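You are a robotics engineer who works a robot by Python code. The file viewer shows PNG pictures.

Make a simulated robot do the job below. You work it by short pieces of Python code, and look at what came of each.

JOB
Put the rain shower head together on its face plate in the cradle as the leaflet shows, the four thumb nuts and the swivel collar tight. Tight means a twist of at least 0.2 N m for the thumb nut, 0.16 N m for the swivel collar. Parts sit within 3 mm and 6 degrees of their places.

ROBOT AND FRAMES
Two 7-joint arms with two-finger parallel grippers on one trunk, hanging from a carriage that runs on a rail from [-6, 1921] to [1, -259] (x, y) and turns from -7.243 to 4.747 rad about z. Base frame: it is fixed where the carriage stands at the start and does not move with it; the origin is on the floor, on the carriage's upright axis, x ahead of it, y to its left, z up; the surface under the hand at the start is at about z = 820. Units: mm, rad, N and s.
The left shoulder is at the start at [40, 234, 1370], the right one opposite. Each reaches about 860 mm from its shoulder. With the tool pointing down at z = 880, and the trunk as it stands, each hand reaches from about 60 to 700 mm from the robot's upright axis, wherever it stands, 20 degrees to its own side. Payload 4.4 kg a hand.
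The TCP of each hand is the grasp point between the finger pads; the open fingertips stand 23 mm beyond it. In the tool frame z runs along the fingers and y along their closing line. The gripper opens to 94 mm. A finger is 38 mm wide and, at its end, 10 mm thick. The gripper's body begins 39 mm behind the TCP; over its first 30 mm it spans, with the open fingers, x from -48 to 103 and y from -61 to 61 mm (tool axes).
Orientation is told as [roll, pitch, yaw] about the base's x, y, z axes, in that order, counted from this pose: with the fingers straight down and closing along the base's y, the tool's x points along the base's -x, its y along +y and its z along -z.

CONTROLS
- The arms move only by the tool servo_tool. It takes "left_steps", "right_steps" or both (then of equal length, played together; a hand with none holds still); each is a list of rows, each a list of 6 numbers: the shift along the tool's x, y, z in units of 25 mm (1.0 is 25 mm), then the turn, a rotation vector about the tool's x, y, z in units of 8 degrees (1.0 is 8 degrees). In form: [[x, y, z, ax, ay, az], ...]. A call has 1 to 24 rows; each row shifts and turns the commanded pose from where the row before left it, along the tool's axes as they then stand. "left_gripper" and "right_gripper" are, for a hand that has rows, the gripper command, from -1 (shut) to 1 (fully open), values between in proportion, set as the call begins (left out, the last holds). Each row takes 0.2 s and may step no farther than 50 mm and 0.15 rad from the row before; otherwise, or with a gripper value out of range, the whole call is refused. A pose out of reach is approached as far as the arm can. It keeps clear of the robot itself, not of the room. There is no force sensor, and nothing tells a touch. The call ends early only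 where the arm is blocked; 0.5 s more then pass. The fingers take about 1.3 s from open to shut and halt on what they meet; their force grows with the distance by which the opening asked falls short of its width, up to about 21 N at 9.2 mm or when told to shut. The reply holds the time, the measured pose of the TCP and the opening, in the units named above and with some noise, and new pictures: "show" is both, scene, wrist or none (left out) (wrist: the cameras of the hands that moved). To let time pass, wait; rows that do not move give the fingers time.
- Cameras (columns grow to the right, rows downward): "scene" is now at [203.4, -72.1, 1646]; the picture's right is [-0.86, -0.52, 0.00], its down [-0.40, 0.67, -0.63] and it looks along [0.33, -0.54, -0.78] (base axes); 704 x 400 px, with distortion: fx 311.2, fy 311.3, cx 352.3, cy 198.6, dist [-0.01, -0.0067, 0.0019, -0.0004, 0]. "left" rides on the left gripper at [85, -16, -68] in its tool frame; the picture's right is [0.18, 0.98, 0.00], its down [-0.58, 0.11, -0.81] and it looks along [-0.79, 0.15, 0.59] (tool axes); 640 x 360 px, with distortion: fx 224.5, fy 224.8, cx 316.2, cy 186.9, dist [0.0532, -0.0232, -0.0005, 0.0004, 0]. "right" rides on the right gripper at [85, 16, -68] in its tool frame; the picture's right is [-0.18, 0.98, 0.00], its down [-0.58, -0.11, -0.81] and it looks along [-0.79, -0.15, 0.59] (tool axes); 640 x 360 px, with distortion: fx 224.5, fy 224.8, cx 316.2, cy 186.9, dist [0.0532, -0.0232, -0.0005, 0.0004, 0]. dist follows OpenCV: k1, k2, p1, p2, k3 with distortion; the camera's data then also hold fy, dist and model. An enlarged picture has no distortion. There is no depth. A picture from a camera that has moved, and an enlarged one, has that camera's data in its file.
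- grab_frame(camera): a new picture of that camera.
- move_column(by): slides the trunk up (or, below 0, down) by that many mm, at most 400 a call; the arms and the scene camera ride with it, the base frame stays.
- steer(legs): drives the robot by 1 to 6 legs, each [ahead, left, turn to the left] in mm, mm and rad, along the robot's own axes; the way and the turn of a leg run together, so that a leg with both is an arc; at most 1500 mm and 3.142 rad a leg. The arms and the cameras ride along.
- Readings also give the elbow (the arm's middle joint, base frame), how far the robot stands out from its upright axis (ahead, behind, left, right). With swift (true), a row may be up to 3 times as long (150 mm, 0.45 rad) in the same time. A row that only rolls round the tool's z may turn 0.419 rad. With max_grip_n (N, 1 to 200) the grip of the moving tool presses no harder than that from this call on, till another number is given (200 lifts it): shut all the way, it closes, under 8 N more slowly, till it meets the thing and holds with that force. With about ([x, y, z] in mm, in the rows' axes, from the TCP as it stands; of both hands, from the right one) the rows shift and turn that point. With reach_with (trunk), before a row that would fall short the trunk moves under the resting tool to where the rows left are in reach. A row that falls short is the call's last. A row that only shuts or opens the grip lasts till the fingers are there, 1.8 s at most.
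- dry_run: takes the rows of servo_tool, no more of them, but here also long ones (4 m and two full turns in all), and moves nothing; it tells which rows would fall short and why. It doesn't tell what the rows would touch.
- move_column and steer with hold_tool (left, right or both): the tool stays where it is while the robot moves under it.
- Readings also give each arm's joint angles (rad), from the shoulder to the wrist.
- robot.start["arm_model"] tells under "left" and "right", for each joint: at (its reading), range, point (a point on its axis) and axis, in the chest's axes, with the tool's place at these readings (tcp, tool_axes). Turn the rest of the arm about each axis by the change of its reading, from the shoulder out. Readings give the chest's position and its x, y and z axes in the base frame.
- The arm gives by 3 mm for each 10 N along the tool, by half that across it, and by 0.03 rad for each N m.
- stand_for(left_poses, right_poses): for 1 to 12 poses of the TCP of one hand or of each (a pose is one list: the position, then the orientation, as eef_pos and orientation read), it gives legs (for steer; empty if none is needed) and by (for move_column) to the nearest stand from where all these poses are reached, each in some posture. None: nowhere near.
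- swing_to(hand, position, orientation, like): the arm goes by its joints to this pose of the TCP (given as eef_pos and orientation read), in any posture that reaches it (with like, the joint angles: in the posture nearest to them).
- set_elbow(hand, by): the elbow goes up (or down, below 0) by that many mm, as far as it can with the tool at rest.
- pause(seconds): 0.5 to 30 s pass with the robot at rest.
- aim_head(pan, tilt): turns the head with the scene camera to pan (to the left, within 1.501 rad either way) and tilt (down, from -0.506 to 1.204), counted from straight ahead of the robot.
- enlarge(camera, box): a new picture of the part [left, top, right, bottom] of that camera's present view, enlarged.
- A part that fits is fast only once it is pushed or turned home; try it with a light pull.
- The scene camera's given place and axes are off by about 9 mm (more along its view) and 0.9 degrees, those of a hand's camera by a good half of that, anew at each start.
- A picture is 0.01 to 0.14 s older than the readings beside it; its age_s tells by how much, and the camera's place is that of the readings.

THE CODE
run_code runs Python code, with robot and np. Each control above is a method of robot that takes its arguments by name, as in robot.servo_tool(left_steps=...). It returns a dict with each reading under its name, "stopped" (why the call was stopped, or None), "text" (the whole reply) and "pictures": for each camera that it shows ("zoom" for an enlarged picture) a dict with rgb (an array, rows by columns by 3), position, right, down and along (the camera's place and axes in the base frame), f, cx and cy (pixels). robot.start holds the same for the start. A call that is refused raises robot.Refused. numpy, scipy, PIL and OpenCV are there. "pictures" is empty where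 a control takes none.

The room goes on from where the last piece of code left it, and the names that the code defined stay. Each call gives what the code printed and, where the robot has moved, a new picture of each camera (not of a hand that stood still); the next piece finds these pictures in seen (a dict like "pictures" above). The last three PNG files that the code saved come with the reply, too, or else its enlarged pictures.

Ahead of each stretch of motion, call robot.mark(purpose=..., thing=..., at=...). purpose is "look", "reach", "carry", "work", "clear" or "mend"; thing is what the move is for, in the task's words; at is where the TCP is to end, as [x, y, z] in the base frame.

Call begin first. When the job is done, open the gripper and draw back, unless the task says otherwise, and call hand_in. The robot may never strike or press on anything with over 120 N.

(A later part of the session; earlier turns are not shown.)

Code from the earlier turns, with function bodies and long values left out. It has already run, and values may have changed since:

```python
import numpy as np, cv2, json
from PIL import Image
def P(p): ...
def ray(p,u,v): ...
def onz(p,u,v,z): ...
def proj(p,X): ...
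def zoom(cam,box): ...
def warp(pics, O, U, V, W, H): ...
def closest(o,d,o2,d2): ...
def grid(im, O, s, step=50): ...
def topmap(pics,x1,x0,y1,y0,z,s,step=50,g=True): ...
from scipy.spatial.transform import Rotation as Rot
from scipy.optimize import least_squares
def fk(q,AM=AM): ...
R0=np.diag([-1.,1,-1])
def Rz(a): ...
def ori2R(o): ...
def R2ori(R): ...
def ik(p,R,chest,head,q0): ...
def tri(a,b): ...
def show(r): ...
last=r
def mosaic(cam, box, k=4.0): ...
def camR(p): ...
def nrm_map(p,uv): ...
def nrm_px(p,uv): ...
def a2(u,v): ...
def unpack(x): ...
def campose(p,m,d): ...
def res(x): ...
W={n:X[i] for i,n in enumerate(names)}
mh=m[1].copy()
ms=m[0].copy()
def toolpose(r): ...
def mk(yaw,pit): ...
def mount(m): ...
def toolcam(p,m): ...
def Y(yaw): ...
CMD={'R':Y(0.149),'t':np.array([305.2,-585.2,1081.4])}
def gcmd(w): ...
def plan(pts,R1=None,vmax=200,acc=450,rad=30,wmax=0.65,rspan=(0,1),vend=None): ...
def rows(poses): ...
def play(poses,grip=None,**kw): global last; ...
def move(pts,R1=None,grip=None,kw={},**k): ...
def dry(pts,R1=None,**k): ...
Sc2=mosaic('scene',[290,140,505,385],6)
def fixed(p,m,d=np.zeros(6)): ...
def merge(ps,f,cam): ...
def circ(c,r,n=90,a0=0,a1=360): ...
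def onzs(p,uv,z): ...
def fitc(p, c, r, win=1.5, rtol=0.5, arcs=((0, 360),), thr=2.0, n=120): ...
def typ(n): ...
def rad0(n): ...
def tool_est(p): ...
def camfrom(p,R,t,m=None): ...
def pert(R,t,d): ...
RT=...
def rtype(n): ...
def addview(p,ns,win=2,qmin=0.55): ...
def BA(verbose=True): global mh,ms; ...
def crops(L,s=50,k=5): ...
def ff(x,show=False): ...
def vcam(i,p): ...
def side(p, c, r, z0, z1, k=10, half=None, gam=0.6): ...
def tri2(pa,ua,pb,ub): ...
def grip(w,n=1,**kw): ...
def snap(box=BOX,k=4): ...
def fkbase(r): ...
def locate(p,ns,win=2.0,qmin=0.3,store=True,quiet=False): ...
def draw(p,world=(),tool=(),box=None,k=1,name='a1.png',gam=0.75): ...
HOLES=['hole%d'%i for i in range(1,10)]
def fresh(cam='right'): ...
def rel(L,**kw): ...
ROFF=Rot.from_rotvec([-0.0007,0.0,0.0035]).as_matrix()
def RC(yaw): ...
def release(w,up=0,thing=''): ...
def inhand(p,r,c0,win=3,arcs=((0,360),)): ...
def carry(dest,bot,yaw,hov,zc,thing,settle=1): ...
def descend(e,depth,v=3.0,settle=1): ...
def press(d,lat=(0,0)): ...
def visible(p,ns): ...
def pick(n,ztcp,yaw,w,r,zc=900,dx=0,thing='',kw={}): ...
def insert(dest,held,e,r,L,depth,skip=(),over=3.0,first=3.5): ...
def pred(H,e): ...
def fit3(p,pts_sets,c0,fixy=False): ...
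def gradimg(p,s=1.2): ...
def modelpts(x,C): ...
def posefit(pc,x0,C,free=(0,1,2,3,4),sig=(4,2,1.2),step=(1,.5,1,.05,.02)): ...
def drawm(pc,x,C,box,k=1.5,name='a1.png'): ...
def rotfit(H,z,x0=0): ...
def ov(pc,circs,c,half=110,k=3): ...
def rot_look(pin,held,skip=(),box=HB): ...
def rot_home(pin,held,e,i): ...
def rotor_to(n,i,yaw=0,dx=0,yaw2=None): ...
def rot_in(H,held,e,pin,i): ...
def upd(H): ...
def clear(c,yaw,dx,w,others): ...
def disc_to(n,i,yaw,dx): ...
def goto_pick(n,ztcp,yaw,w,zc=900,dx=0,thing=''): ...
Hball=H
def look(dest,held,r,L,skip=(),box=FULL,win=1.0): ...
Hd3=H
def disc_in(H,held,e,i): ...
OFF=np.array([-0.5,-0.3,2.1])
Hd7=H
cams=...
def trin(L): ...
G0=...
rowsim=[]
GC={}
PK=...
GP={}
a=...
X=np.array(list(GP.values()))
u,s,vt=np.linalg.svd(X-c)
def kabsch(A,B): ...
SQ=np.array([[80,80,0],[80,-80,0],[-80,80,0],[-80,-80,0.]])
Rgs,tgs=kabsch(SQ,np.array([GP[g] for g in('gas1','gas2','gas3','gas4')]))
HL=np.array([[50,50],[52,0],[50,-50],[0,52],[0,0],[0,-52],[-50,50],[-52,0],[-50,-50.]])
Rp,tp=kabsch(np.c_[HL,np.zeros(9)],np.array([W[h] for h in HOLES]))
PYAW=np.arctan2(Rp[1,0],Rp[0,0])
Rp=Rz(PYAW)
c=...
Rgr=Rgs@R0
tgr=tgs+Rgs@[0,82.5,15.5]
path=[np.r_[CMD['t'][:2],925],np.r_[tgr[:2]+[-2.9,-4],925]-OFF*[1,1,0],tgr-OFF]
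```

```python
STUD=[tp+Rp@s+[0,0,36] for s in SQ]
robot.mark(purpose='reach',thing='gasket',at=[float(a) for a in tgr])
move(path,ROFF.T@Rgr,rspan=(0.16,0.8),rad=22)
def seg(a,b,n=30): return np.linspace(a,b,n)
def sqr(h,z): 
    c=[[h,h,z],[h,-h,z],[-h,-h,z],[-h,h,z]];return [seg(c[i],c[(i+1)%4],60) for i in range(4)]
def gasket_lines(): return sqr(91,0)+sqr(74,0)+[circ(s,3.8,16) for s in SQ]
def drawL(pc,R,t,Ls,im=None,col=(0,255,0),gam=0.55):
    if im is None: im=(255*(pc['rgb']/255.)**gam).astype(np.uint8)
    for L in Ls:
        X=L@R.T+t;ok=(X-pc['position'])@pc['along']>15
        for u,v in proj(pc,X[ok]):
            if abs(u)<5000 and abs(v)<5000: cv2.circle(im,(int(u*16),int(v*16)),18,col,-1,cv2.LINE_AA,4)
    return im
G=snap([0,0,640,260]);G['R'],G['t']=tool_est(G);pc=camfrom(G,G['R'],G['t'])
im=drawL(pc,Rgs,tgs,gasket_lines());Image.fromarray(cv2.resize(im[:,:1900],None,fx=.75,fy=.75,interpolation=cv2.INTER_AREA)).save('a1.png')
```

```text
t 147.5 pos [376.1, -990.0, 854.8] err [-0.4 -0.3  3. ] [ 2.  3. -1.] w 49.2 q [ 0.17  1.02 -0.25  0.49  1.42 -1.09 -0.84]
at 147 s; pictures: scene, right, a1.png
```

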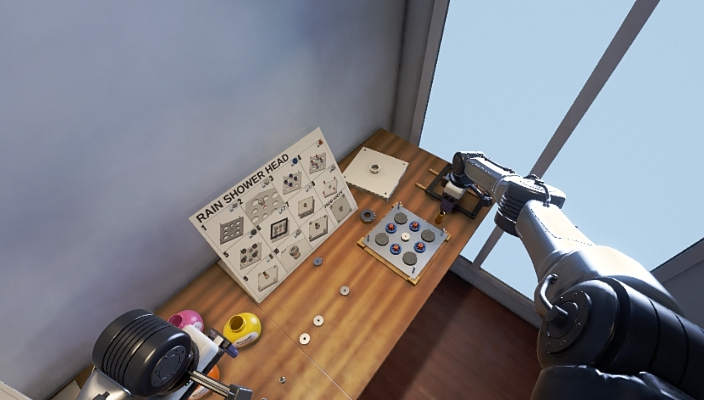

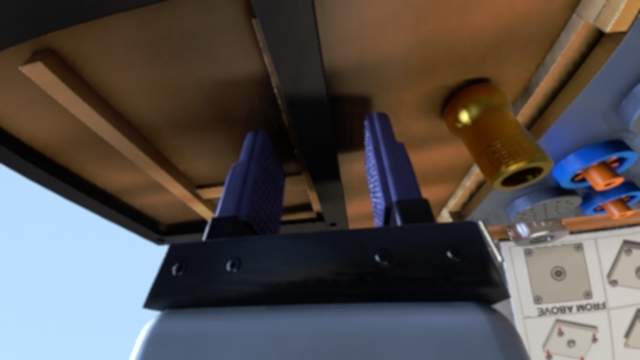

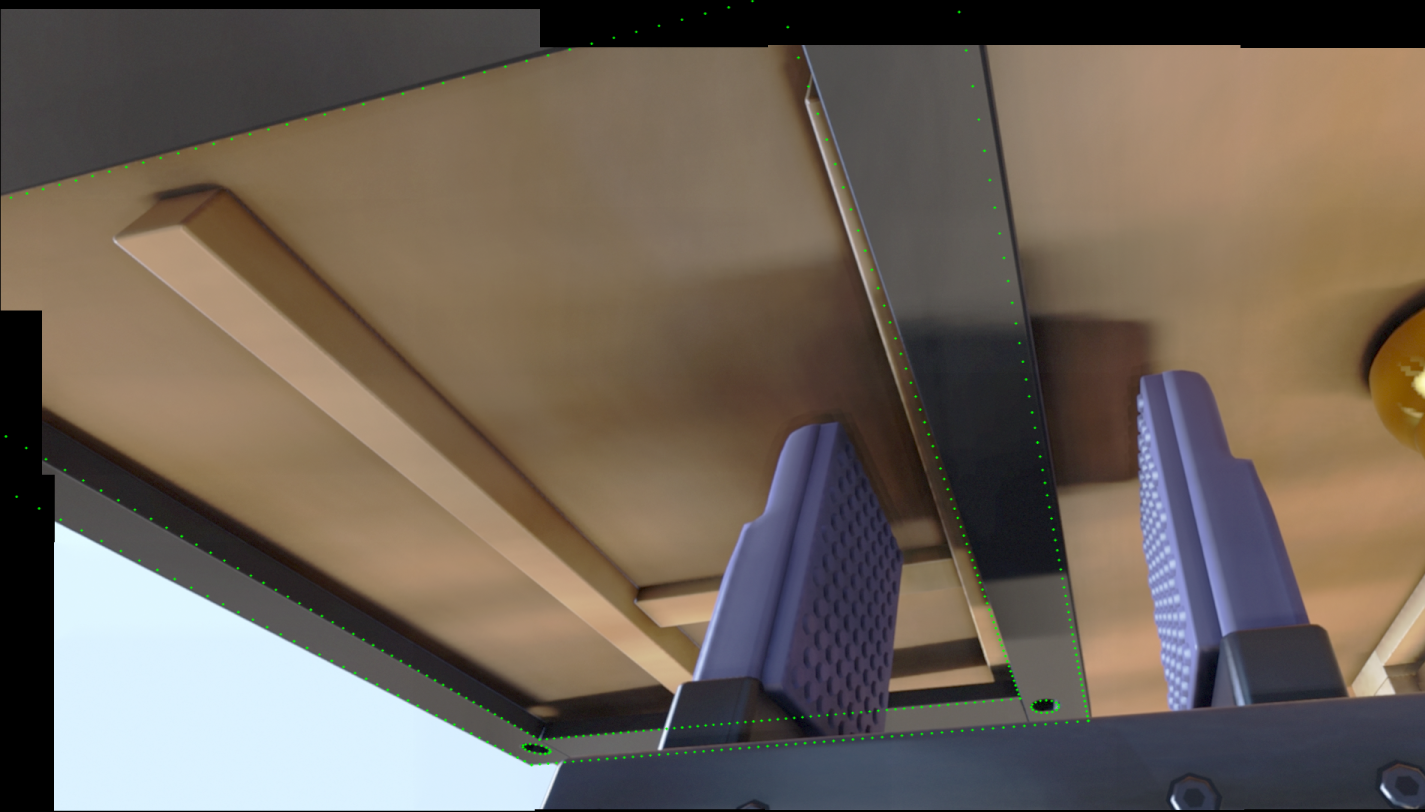

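```python
Sc5=mosaic('scene',[345,195,465,290],6);c5=fixed(Sc5,ms);im=Sc5['rgb'].copy()
for X,r in [(W['hole%d'%i]+[0,0,8],21) for i in(1,3,7,9)]+[(W['pc%d'%i],17) for i in(2,4,6,8)]+[(W['pc%d'%i]+[0,0,9],6) for i in(2,4,6,8)]+[(W['hole5']+[0,0,12],12.2)]:
    f=fitc(c5,X,r,2,0.3);print((f['c']-X)[:2].round(1),round(f['q'],1),end='; ')
print()
Image.fromarray(im).save('a2.png')
Gg0=G
grip(0)
robot.mark(purpose='carry',thing='gasket',at=[413,-695,872])
move([CMD['t']+[0,0,40],CMD['t']+[0,8,75]],RC(0.02),rspan=(0.2,1),vmax=120)
G=snap([0,0,640,260]);G['R'],G['t']=tool_est(G);pt=toolcam(G,mh)
Rin,tin=R0.copy(),np.array([0,-82.5,16.3])
im=drawL(pt,Rin,tin,gasket_lines());Image.fromarray(cv2.resize(im[:,:1900],None,fx=.75,fy=.75,interpolation=cv2.INTER_AREA)).save('a1.png')
```

```text
[ 0.8 -1. ] 0.9; [ 0.8 -0.9] 0.9; [ 0.3 -0.5] 0.9; [ 0.2 -0.8] 0.9; [ 0.3 -0.7] 1.0; [ 0.2 -0.8] 0.9; [ 0.1 -0.9] 0.9; [ 0.2 -0.9] 0.9; [ 0.5 -0.7] 1.0; [-0.2 -0.9] 1.0; [ 0.1 -1.2] 1.0; [ 0.1 -0.8] 1.0; [-0.1 -0.2] 1.0; 
t 148.4 pos [376.0, -991.1, 854.0] err [-0.5 -1.4  2.2] [-3.  3. -2.] w 17.1 q [ 0.17  1.02 -0.25  0.49  1.42 -1.09 -0.84] 
t 149.9 pos [376.8, -981.7, 928.7] err [0.3 0.  1.9] [-1. -1. -1.] w 17.0 q [-0.22  1.24 -0.14  0.97  1.49 -1.09 -0.46]
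at 150 s; pictures: scene, right, a2.png, a1.png
```

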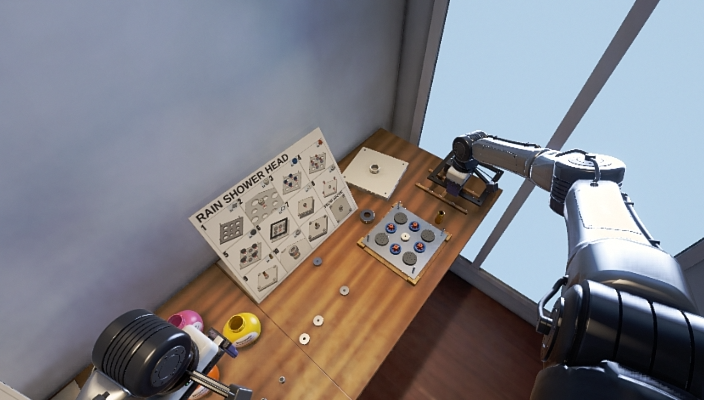

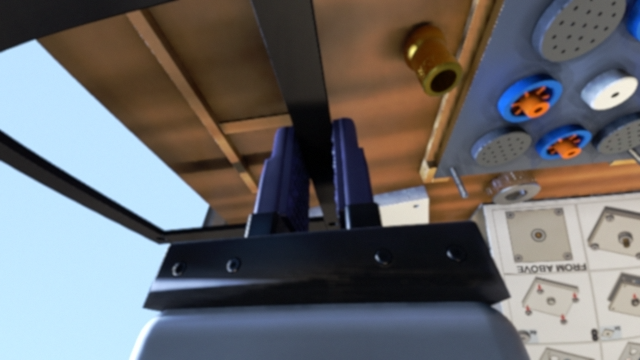

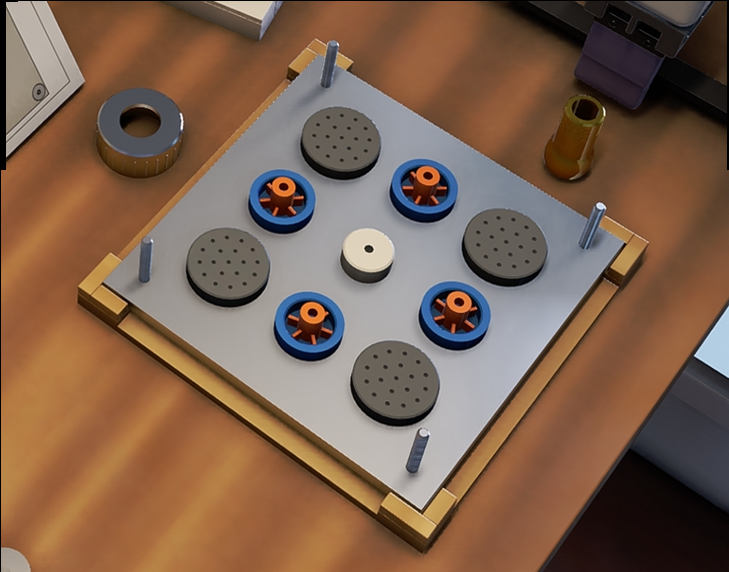

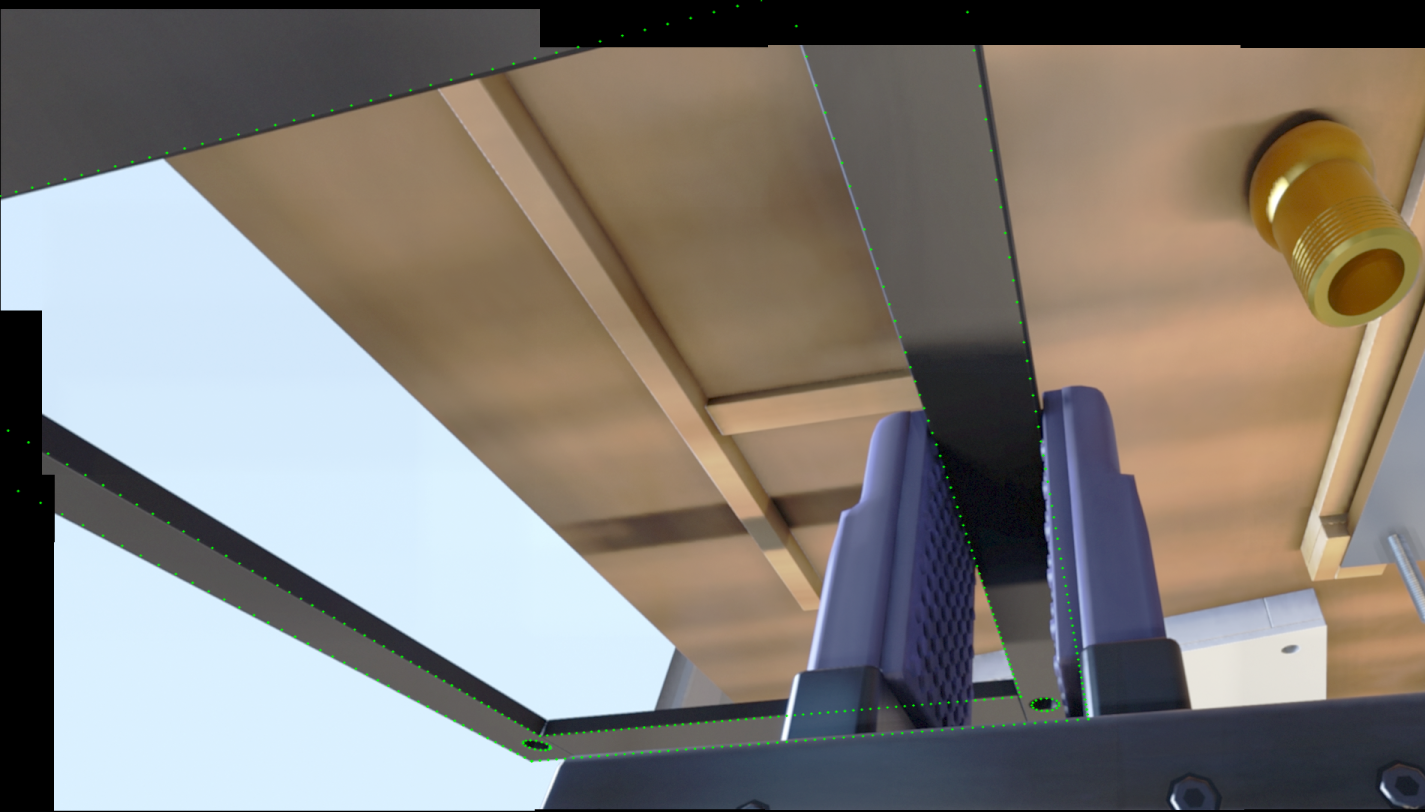

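```python
def edgefit(pcs,R,t,Ls,sig,wins=(6,3,2),thr=1.0,masks=None):
    # rigid fit of polylines to edges in one or more pictures; sig: prior sd of (shift in mm, turn in rad)
    R0_,t0=R.copy(),t.copy();d=np.zeros(6);ims=[cv2.GaussianBlur((255*(p['rgb']/255.)**0.6).astype(np.float32),(0,0),0.8) for p in pcs]
    for wn in wins:
        R,t=pert(R0_,t0,d);data=[]
        for k,(pc,im) in enumerate(zip(pcs,ims)):
            PX,PN,PU=[],[],[];h,w=im.shape[:2]
            for L in (Ls[k] if isinstance(Ls,dict) else Ls):
                X=L@R.T+t;uv=proj(pc,X);tg=np.gradient(uv,axis=0);tg/=np.linalg.norm(tg,axis=1)[:,None]+1e-9;nn=np.c_[tg[:,1],-tg[:,0]]
                s=np.arange(-wn-2,wn+2.01,0.5);q=(uv[:,None]+s[None,:,None]*nn[:,None]).astype(np.float32)
                I=cv2.remap(im,q[...,0],q[...,1],cv2.INTER_LINEAR);Gd=np.linalg.norm(np.gradient(I,axis=1),axis=2)*2
                ok=((X-pc['position'])@pc['along']>15)&(I.sum(2).min(1)>8)
                if masks is not None and masks[k] is not None: ok&=masks[k](uv)
                for i in np.where(ok)[0]:
                    j=4+Gd[i,4:-4].argmax()
                    if Gd[i,j]<thr or Gd[i,j]<max(Gd[i,j-1],Gd[i,j+1]): continue
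                    y0,y1,y2=Gd[i,j-1:j+2];PX.append(L[i]);PN.append(nn[i]);PU.append(uv[i]+nn[i]*(s[j]+0.25*(y0-y2)/(y0-2*y1+y2-1e-9)))
            data.append((np.array(PX),np.array(PN),np.array(PU)))
        def f(d):
            R,t=pert(R0_,t0,d);return np.concatenate([((proj(pc,X@R.T+t)-U)*Nn).sum(1)/1.5 for pc,(X,Nn,U) in zip(pcs,data) if len(X)]+[d/sig])
        so=least_squares(f,d,x_scale=np.r_[1,1,1,.01,.01,.01],loss='cauchy',f_scale=0.7);d=so.x
    print('edgefit n',[len(x[0]) for x in data],'inl',(abs(so.fun)<0.7).mean().round(2),'d',(d*[1,1,1,1e3,1e3,1e3]).round(2))
    return pert(R0_,t0,d)
def handmask(p):
    def m(uv):
        u=(uv[:,0]-p['cx'])/p['f']*224.5+316.2;v=(uv[:,1]-p['cy'])/p['f']*224.5+186.9
        return ~((v>243-(u-168)*0.07-3)&(u>160)&(u<500))&~((v>110)&(u>240)&(u<385)&(v>110))
    return m
GL=sqr(91,0)[1:3]+[sqr(91,0)[0],sqr(91,0)[3]]+sqr(74,0)+[circ(SQ[1],3.8,30)]
Rin,tin=edgefit([pt],Rin,tin,GL,np.r_[2,1,2,.02,.02,.02],masks=[handmask(G)]);print(tin,Rot.from_matrix(Rin@R0).as_rotvec())
for th in (4,4.5,5,5.5,6):
    uv=proj(pt,seg([-30,-74,-th],[60,-74,-th])@Rin.T+tin).astype(np.float32);print(th,cv2.remap(G['rgb'],uv[None,:,0],uv[None,:,1],cv2.INTER_LINEAR).mean().round(),end='; ')
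Rw=Rp@Rin.T;tw=np.r_[tp[:2],873.55+8+5]-Rw@tin
OFF=np.array([-0.3,-0.3,2.1]);ROFF=Rot.from_rotvec([-0.001,0.001,0.003]).as_matrix()
ps=plan([np.r_[tw[:2],930]-OFF*[1,1,0],tw-OFF],ROFF.T@Rw,rspan=(0,0.7),rad=22,vmax=170);play(ps+[ps[-1]]*3)
RT['st']=1.96;RT['pw']=12.2
for i in range(4): W['st%d'%i]=STUD[i]
for i,d in ((1,(0.6,-0.2)),(3,(0.6,-0.1)),(7,(0.1,0.3)),(9,(0,0))): W['pd%d'%i]=W['hole%d'%i]+[*d,8]
H=snap([0,0,640,260]);R,t=locate(H,['pc2','pc4','pc6','pc8','st0','st1','pd1','pd3','pd7','pd9'],store=False)
pt=toolcam(H,mh);Rin,tin=edgefit([pt],Rin,tin,GL,np.r_[1,1,1,.01,.01,.01],masks=[handmask(H)])
def holes_err(R,t,zb): 
    X=(np.c_[SQ[:,:2],[zb]*4]@Rin.T+tin)@R.T+t;return X-np.array(STUD)
print(holes_err(R,t,-5).round(2))
im=drawL(pt,Rin,tin,gasket_lines());im=drawL(camfrom(H,R,t),np.eye(3),np.zeros(3),[circ(s,2,12) for s in STUD]+[circ(W['pc%d'%i],17,40) for i in(2,4,6,8)],im,(255,0,0))
Image.fromarray(cv2.resize(im[:,:1900],None,fx=.75,fy=.75,interpolation=cv2.INTER_AREA)).save('a1.png')
Sc6=mosaic('scene',[345,185,465,290],6);Image.fromarray(drawL(fixed(Sc6,ms),R@Rin,t+R@tin,[circ(s,3.8,10) for s in SQ],gam=0.6)).save('a2.png')
```

```text
edgefit n [203] inl 0.89 d [-0.34 -0.11  0.06  3.7   4.11  2.28]
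[ -0.34270819 -82.61164972  16.35981022] [0.00369989 0.00410576 0.00227596]
4 11.0; 4.5 11.0; 5 11.0; 5.5 87.0; 6 225.0; t 152.7 pos [411.9, -694.2, 902.7] err [-0.5  0.8  1.6] [-3. -2. -2.] w 17.0 q [-0.13  1.11 -0.35  1.74  1.   -1.22  0.47] 
loc {'pc2': 0.3, 'pc4': 0.5, 'pc6': 0.6, 'pc8': 1.1, 'st1': 0.9, 'pd3': 0.8, 'pd7': 2.5, 'pd9': 0.6} d [-0.4 -0.3  0.3 -0.3 -1.9  0. ] off [-1.13  0.02  2.72] [-2.9 -3.4 -1.6]
edgefit n [198] inl 0.89 d [-0.03 -0.02  0.08  0.14  0.71 -0.3 ]
[[-0.74 -0.1   8.83]
 [-1.43 -0.1   9.16]
 [-0.74  0.59  8.23]
 [-1.43  0.59  8.56]]
at 153 s; pictures: scene, right, a1.png, a2.png
```

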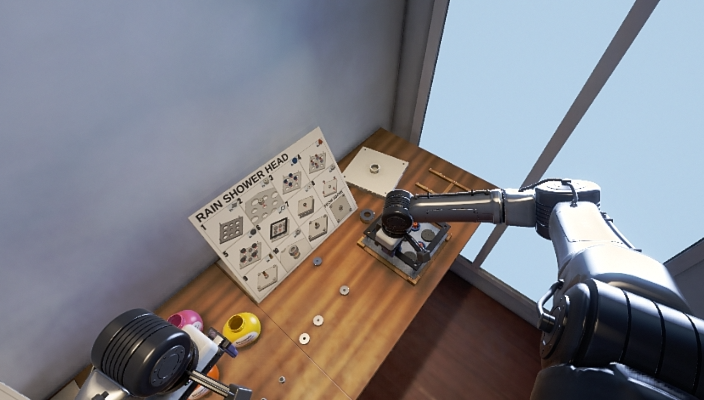

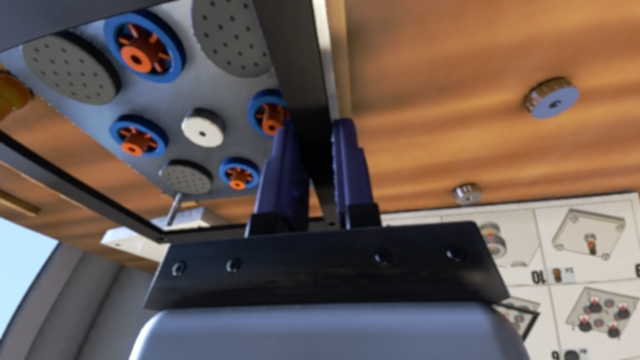

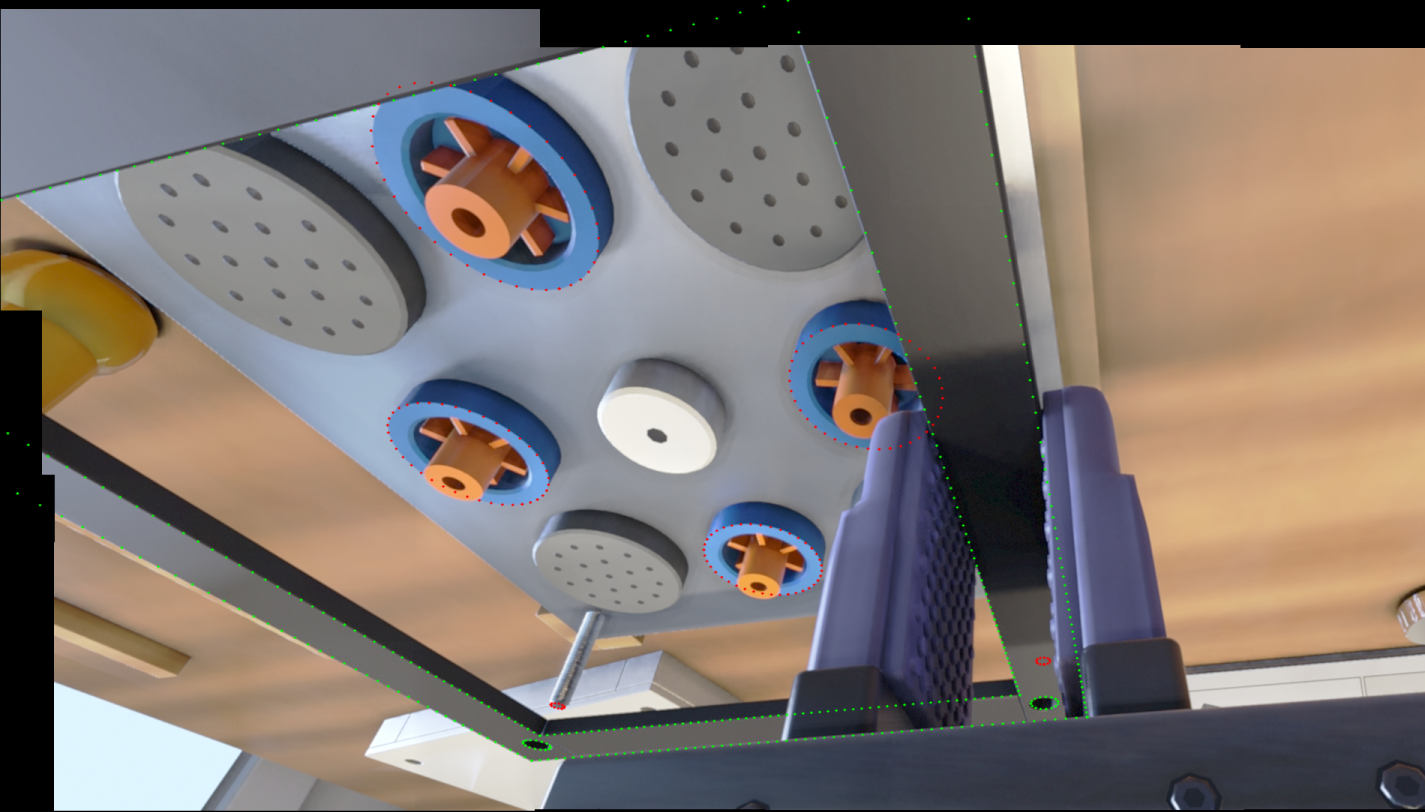

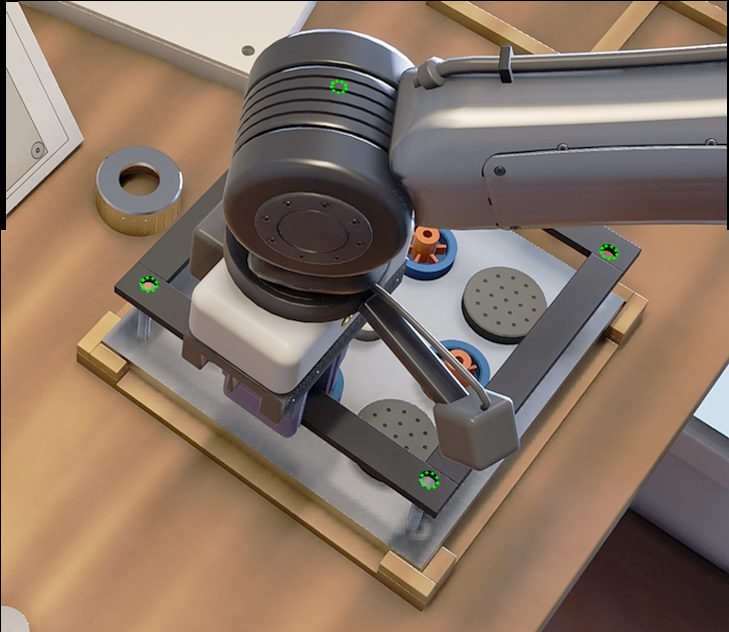

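```python
def align_descend(Rnow,tnow,Rwant,twant,depth,v=3.0,settle=1,gain=1.0):
    # twant: tool pose with the part just at the mouth; go on by depth
    dR=Rot.from_matrix(Rwant@Rnow.T).as_rotvec();dt=twant-tnow;h=-dt[2];n=max(2,int(np.ceil((h+depth)/v)));ps=[]
    for z in np.linspace(0,h+depth,n+1)[1:]:
        f=min(1,z/max(h-1.5,0.5));ps.append((Rot.from_rotvec(dR*f).as_matrix()@CMD['R'],CMD['t']+[dt[0]*f*gain,dt[1]*f*gain,-z]))
    play(ps+[ps[-1]]*settle)
Rw=Rp@Rin.T;tw=np.r_[tp[:2],873.55+5.5]-Rw@tin;print(tw-t)
align_descend(R,t,Rw,tw+[-0.2,0,0],5.0)
H=snap([0,0,640,260]);R,t=locate(H,['pc2','pc4','pc6','pc8','pd3','pd9'],store=False)
pt=toolcam(H,mh);Rin,tin=edgefit([pt],Rin,tin,GL,np.r_[1,1,2,.03,.03,.01],wins=(8,4,2),masks=[handmask(H)])
print(holes_err(R,t,-5.5).round(2))
Sc6=mosaic('scene',[345,185,465,290],6);Image.fromarray((255*(Sc6['rgb']/255.)**0.6).astype(np.uint8)).save('a2.png')
draw(H,box=[120,180,360,260],k=1.2,gam=0.5)
```

```text
[ 0.81029949 -0.2969796  -8.02797426]
t 154.0 pos [412.3, -695.1, 890.1] err [-0.8  0.2  2. ] [ 1. -3.  2.] w 17.0 q [-0.11  1.09 -0.36  1.7   1.   -1.2   0.44] 
loc {'pc2': 0.5, 'pc4': 0.6, 'pc6': 0.6, 'pc8': 0.8, 'pd3': 0.6, 'pd9': 0.7} d [-0.7 -0.3  0.9 -3.3 -1.  -0.1] off [-1.25 -0.4   2.43] [-1.4 -3.2  2. ]
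edgefit n [191] inl 0.87 d [ 0.01 -0.02  0.03 -0.16 -0.21  0.23]
[[-0.3  -0.13 -5.31]
 [ 0.24 -0.12 -5.57]
 [-0.3  -0.66 -5.31]
 [ 0.24 -0.66 -5.57]]
at 154 s; pictures: scene, right, a2.png, a1.png
```

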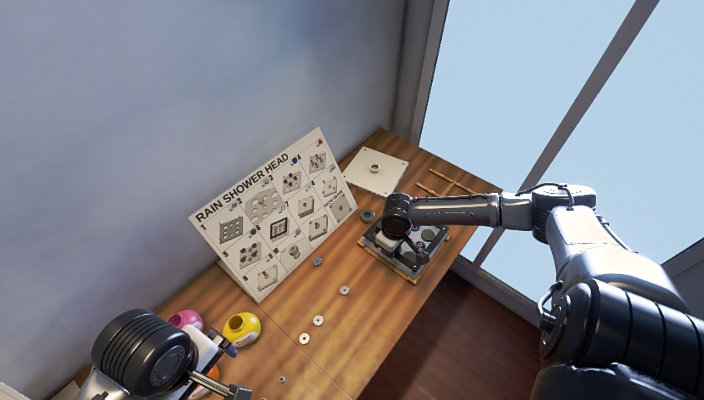

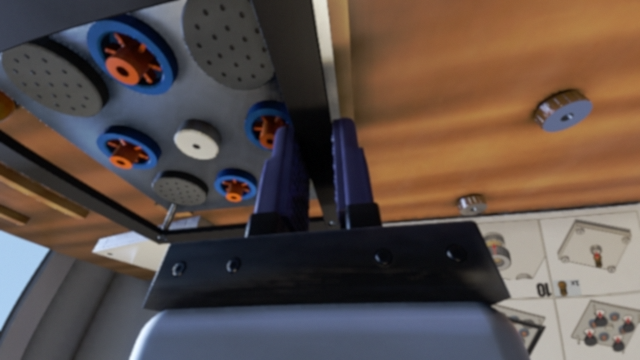

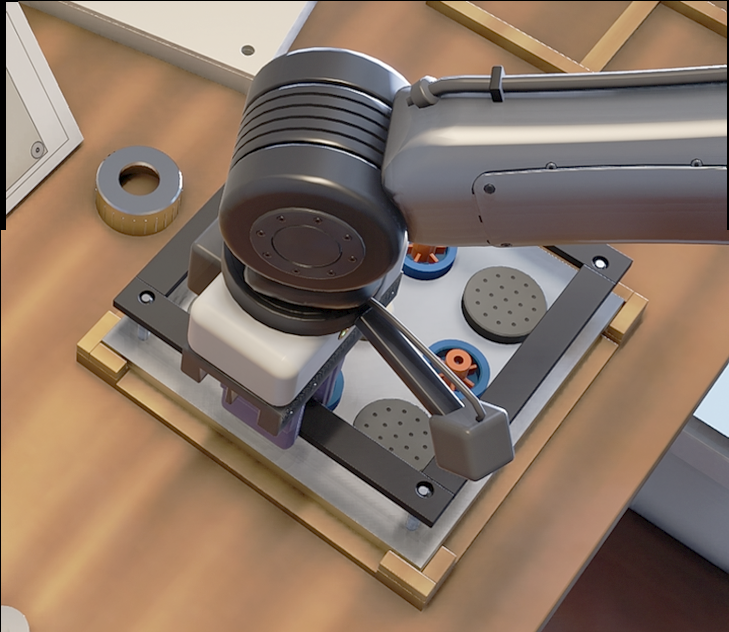

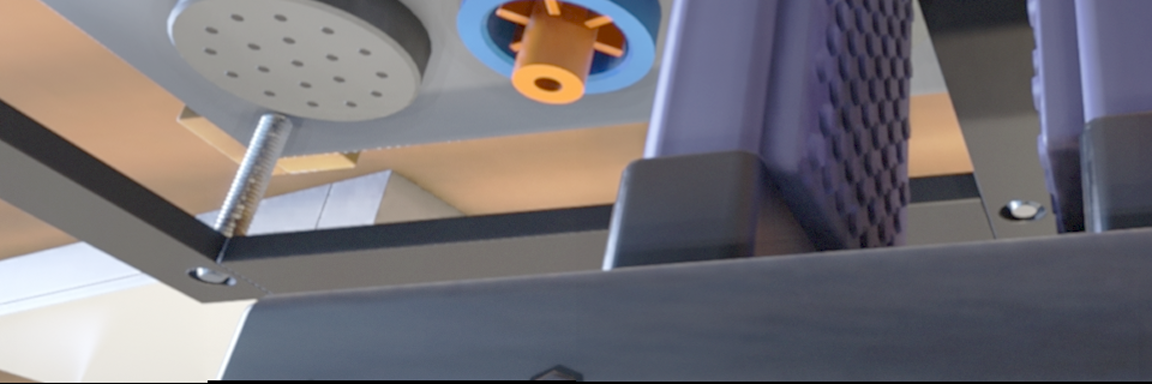

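```python
d=t[2]-870.8;n=5
rel([[0,0.1,-d*s] for s in (0.2,0.45,0.7,0.9,1,1)])
robot.mark(purpose='clear',thing='gasket',at=[float(a) for a in CMD['t']])
grip(23,2)
H=snap([0,0,640,260]);R,t=locate(H,['pc2','pc4','pc6','pc8','pd3','pd9','st0','st1'],store=False)
pc=camfrom(H,R,t);Rg,tg=edgefit([pc],Rp,tp+[0,0,5.5],GL,np.r_[1,1,2,.03,.03,.01],wins=(8,4,2),masks=[handmask(H)])
print(tg-tp)
im=drawL(pc,Rp,tp+[0,0,5.5],gasket_lines());Image.fromarray(cv2.resize(im[:,:1900],None,fx=.6,fy=.6,interpolation=cv2.INTER_AREA)).save('a1.png')
cb=cams['Hb'];Rcv,tcv=kabsch(SQ,np.array([W['cov3'],W['cov2']*1,W['cov4'],W['cov1']])[[2,0,3,1]]);print(tcv,Rot.from_matrix(Rcv).as_euler('xyz'))
Image.fromarray(np.hstack([side(cb,tcv,16,828,864,half=24),side(cams['Sc4'],tcv,16,828,864,half=24),side(cams['Hd3'],W['collar0'],22.9,815,851,half=28)])).save('a2.png')
```

```text
t 155.3 pos [411.6, -695.2, 870.9] err [-1.5  0.   2.5] [-3. -3.  1.] w 17.0 q [-0.09  1.05 -0.39  1.65  0.97 -1.18  0.42] 
t 156.3 pos [411.5, -695.2, 870.8] err [-1.6  0.   2.4] [-3. -3.  1.] w 23.2 q [-0.09  1.05 -0.39  1.65  0.97 -1.18  0.42] 
loc {'pc2': 0.4, 'pc4': 0.5, 'pc6': 0.6, 'pc8': 1.0, 'pd3': 1.2, 'pd9': 0.6, 'st1': 1.4} d [ 0.3  0.1 -0.4  0.5 -1.  -0.8] off [-0.73  0.28  2.46] [-1.6 -4.4  0.2]
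edgefit n [202] inl 0.8 d [ 0.41  0.79  0.74  0.67 -1.44  2.51]
[0.40714899 0.78830773 6.24377293]
[ 658.4430997  -944.37758814  839.47612434] [0.         0.         0.20504886]
at 156 s; pictures: scene, right, a1.png, a2.png
```

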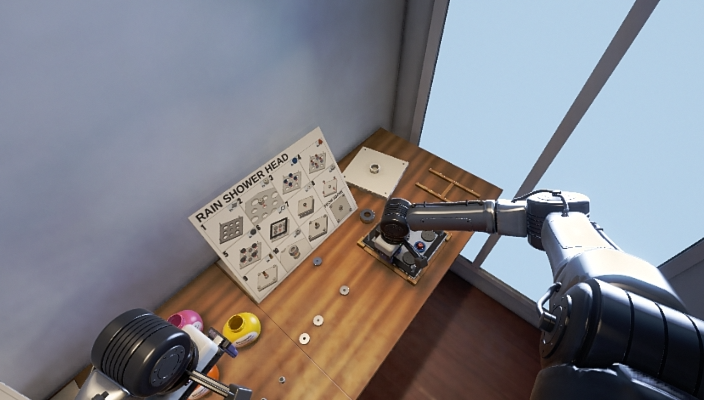

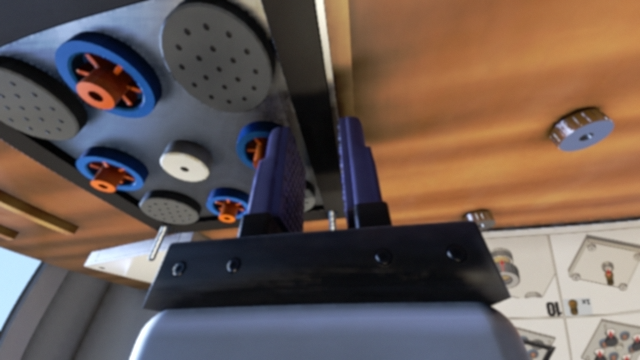

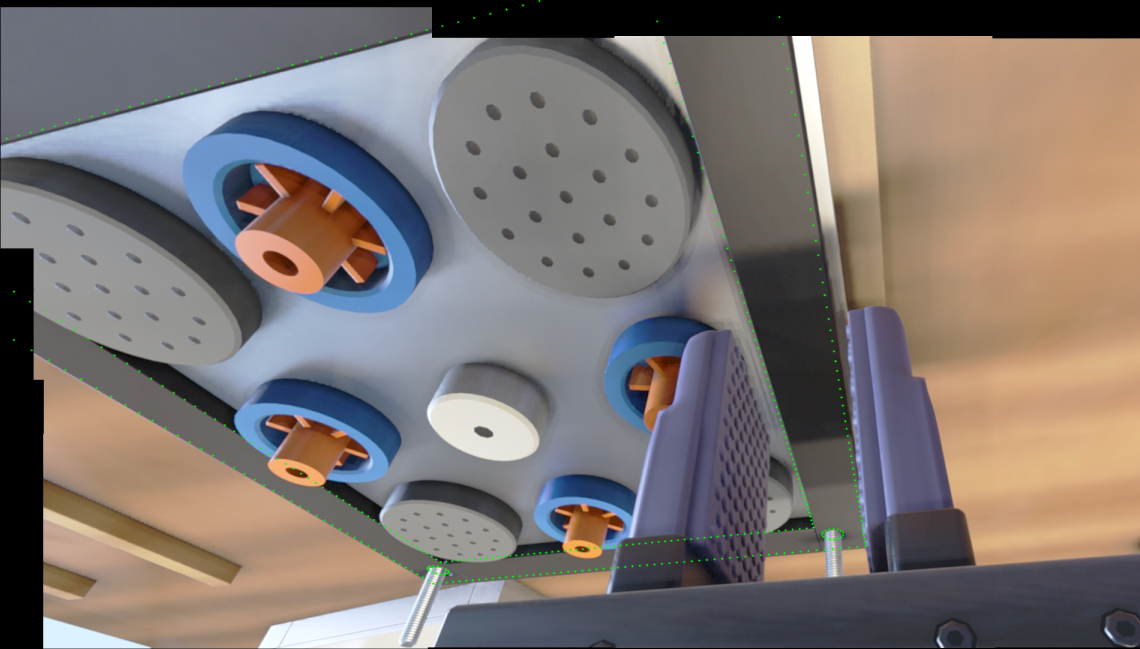

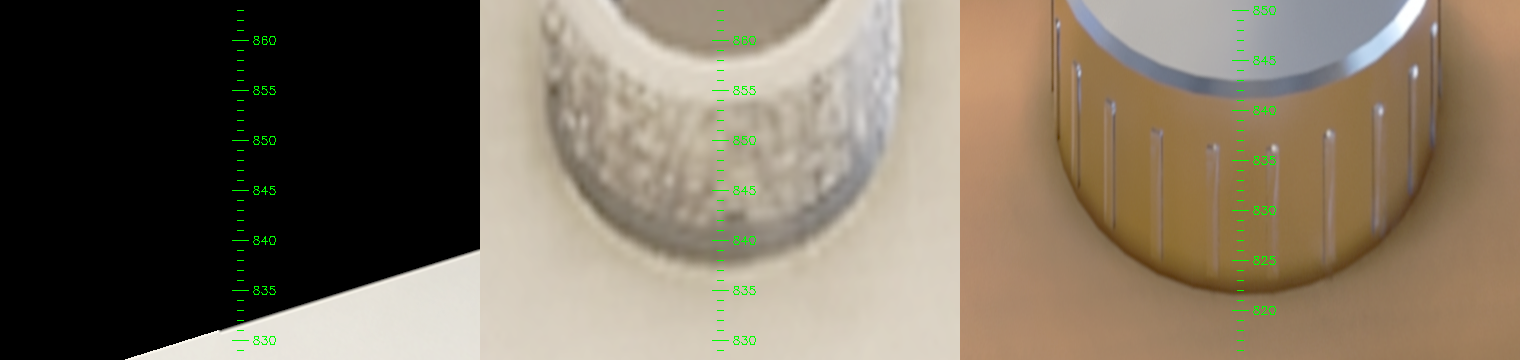

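```python
for k in ('Sc1','Sc2','Sc4'):
    f=fitc(cams[k],tcv+[0,0,16],13.5,1.5,1.0);print(k,(f['c']-tcv).round(2),f['r'],f['q'])
def YT(yaw,th): return Rz(yaw)@Rot.from_euler('y',-th).as_matrix()@R0
qn=np.array(last['right_joint angles'])
def cover_grasp(th,yaw,dist=15,gap=1.6):
    R=YT(yaw,th);corner=tcv+[0,0,gap]-dist*np.array([np.cos(yaw),np.sin(yaw),0]);return R,corner-R@[19,0,23]
for head,cz in ((0.55,1190),(0.55,1150)):
    ch=np.array([1,-257,cz])
    for th in (13,15,17,19):
        R,t=cover_grasp(np.radians(th),np.radians(-42));q,e,el=ik(t,R,ch,head,qn);sh=ch+Rz(head)@[40,-234.3,0]
        print(cz,th,t.round(1),R[:,2].round(2),np.linalg.norm(t-R[:,2]*162-sh).round(),q.round(2),round(e,1),el.round())
R,t=cover_grasp(np.radians(17),np.radians(-42))
print(robot.stand_for(right_poses=[[float(a) for a in np.r_[t,R2ori(R)]]])['text'])
L=robot.grab_frame(camera='left')['pictures']['left'];L0=robot.start['pictures']['left']
Image.fromarray(topmap([L0,L],650,250,200,-350,820,1.6)).save('a1.png')
```

```text
Sc1 [ 0.07 -0.18 16.  ] 13.407969884856639 1.0
Sc2 [ 0.11 -0.08 16.  ] 13.419398544865018 1.0
Sc4 [ 1.0e-02 -7.0e-02  1.6e+01] 13.408860710885417 1.0
1190 13 [ 657.2 -943.3  867.8] [ 0.17 -0.15 -0.97] 695.0 [-0.    1.31  0.06  0.47  1.35 -1.15  0.21] 0.0 [ 374. -729. 1096.]
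1190 15 [ 656.5 -942.6  868.2] [ 0.19 -0.17 -0.97] 689.0 [-0.19  1.31  0.21  0.57  1.35 -1.11  0.27] 0.0 [ 359. -739. 1096.]
1190 17 [ 655.8 -942.   868.6] [ 0.22 -0.2  -0.96] 684.0 [-0.31  1.29  0.36  0.65  1.28 -1.1   0.32] 0.0 [ 346. -745. 1091.]
1190 19 [ 655.1 -941.4  869. ] [ 0.24 -0.22 -0.95] 678.0 [-0.38  1.25  0.48  0.72  1.2  -1.09  0.36] 0.0 [ 336. -750. 1084.]
1150 13 [ 657.2 -943.3  867.8] [ 0.17 -0.15 -0.97] 687.0 [-0.25  1.34  0.38  0.6   1.28 -1.24  0.27] 0.0 [ 357. -744. 1070.]
1150 15 [ 656.5 -942.6  868.2] [ 0.19 -0.17 -0.97] 681.0 [-0.33  1.3   0.54  0.68  1.18 -1.24  0.3 ] 0.0 [ 346. -748. 1060.]
1150 17 [ 655.8 -942.   868.6] [ 0.22 -0.2  -0.96] 675.0 [-0.38  1.26  0.65  0.75  1.1  -1.24  0.33] 0.0 [ 336. -751. 1050.]
1150 19 [ 655.1 -941.4  869. ] [ 0.24 -0.22 -0.95] 669.0 [-0.41  1.23  0.72  0.8   1.03 -1.24  0.35] 0.0 [ 327. -753. 1042.]
legs: [[0.0, 0.0, 0.524]]
by: -300.0
at 156 s; pictures: scene, a1.png
```

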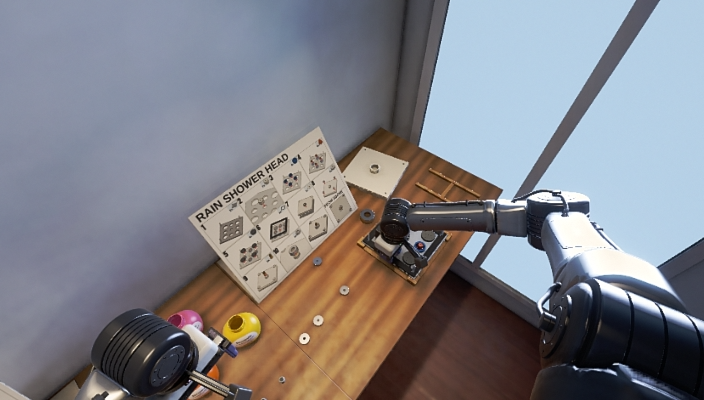

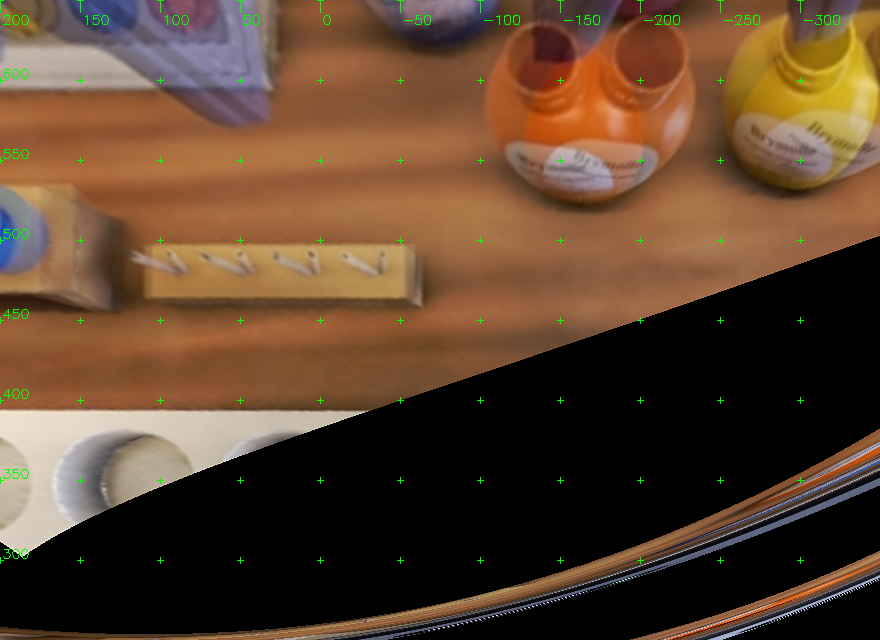

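```python
TH=np.radians(16);PSI=np.radians(-42)
Rcg,tcg=cover_grasp(TH,PSI)
robot.mark(purpose='reach',thing='back cover',at=[float(a) for a in tcg])
mid=np.array([560,-850,935.])
move([np.r_[CMD['t'][:2],925],mid],ROFF.T@Rcg,rspan=(0.2,1),rad=25)
def base(f,**kw):
    global last
    Rb,tb=toolpose(last);r=f(**kw);last=r;R,t=toolpose(r)
    print('stop',r['stopped'],'t',r['time'],'moved',(t-tb).round(1),(Rot.from_matrix(R@Rb.T).as_rotvec()*1e3).round(0),'xyh',r['robot x, y, heading'],'chest',r['chest position'],'left',r['left_eef_pos'],'q',r['right_joint angles'],'elbow',r['right_elbow'])
    return r
base(robot.steer,legs=[[0,0,0.41]],hold_tool='right')
base(robot.move_column,by=-183,hold_tool='right')
R,t=toolpose(last);print(t-CMD['t'],Rot.from_matrix(R@CMD['R'].T).as_rotvec())
```

```text
t 158.5 pos [559.2, -850.5, 936.6] err [-0.8 -0.5  1.6] [-2.  4.  3.] w 23.2 q [ 0.3   0.96 -0.28  1.1   0.83 -1.17  0.7 ] 
stop None t 162.3 moved [ 0.4 -0.2 -0.4] [-1. -1. -0.] xyh [-0.4, -253.5, 0.557] chest [0.2, -256.1, 1369.8] left [390.3, -30.0, 1108.5] q [-0.911, 1.079, 0.546, 1.267, 1.162, -0.887, 0.822] elbow [244.5, -776.0, 1249.1]
stop None t 165.6 moved [ 2.  -0.4  1.2] [1. 1. 0.] xyh [-0.4, -253.5, 0.557] chest [-0.4, -254.5, 1187.8] left [389.3, -29.6, 925.5] q [-1.159, 1.004, 1.204, 1.56, 1.159, -1.354, 0.778] elbow [201.5, -798.0, 1106.6]
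[ 1.6 -1.1  2.4] [-0.00230255  0.00386207  0.00321395]
at 166 s; pictures: scene, right, left
```

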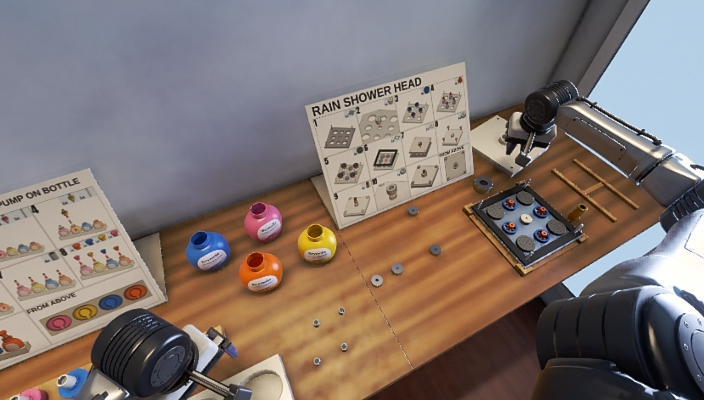

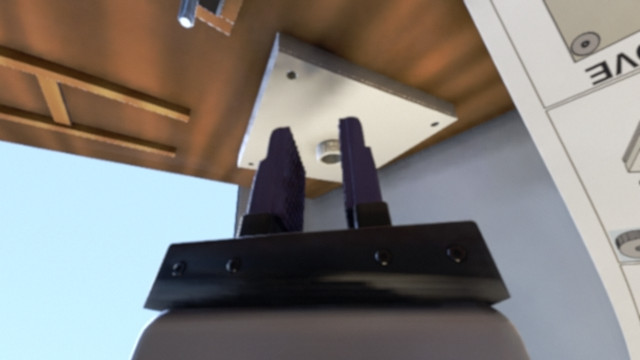

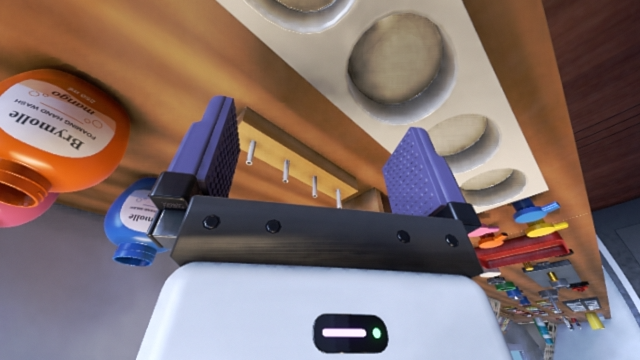

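```python
H=snap([180,0,480,200]);R,t=tool_est(H);pc=camfrom(H,R,t)
def cover_lines(h=95,th=20): return sqr(h,0)+[circ(s,3.8,24) for s in SQ]+[circ([0,0,16],13.4,40),circ([0,0,16],17.2,40)]+[seg([-h,h,-th],[-h,-h,-th]),seg([-h,h,-th],[h,h,-th])]
im=drawL(pc,Rcv,tcv,cover_lines(),gam=0.8);Image.fromarray(im).save('a1.png')
print(t-CMD['t'],Rot.from_matrix(R@CMD['R'].T).as_rotvec())
for s in SQ:
    X=tcv+Rcv@s;f=fitc(pc,X,3.8,3,0.3)
    if f: print((f['c']-X).round(2),f['q'])
X=tcv+[0,0,16];f=fitc(pc,X,13.4,3,0.3);print((f['c']-X).round(2),f['q'])
Sc7=mosaic('scene',[450,105,600,285],6);Image.fromarray(Sc7['rgb']).save('a2.png')
```

```text
[ 0.65411372 -0.49311479  3.20564864] [-0.00201365  0.00329031  0.00270946]
[ 0.4  -0.09  0.  ] 1.0
[-0.33  0.98  0.  ] 0.23333333333333334
[ 0.53 -0.06  0.  ] 1.0
[ 0.63 -0.5   0.  ] 1.0
[ 0.79 -0.86  0.  ] 0.8083333333333333
at 166 s; pictures: a1.png, a2.png
```

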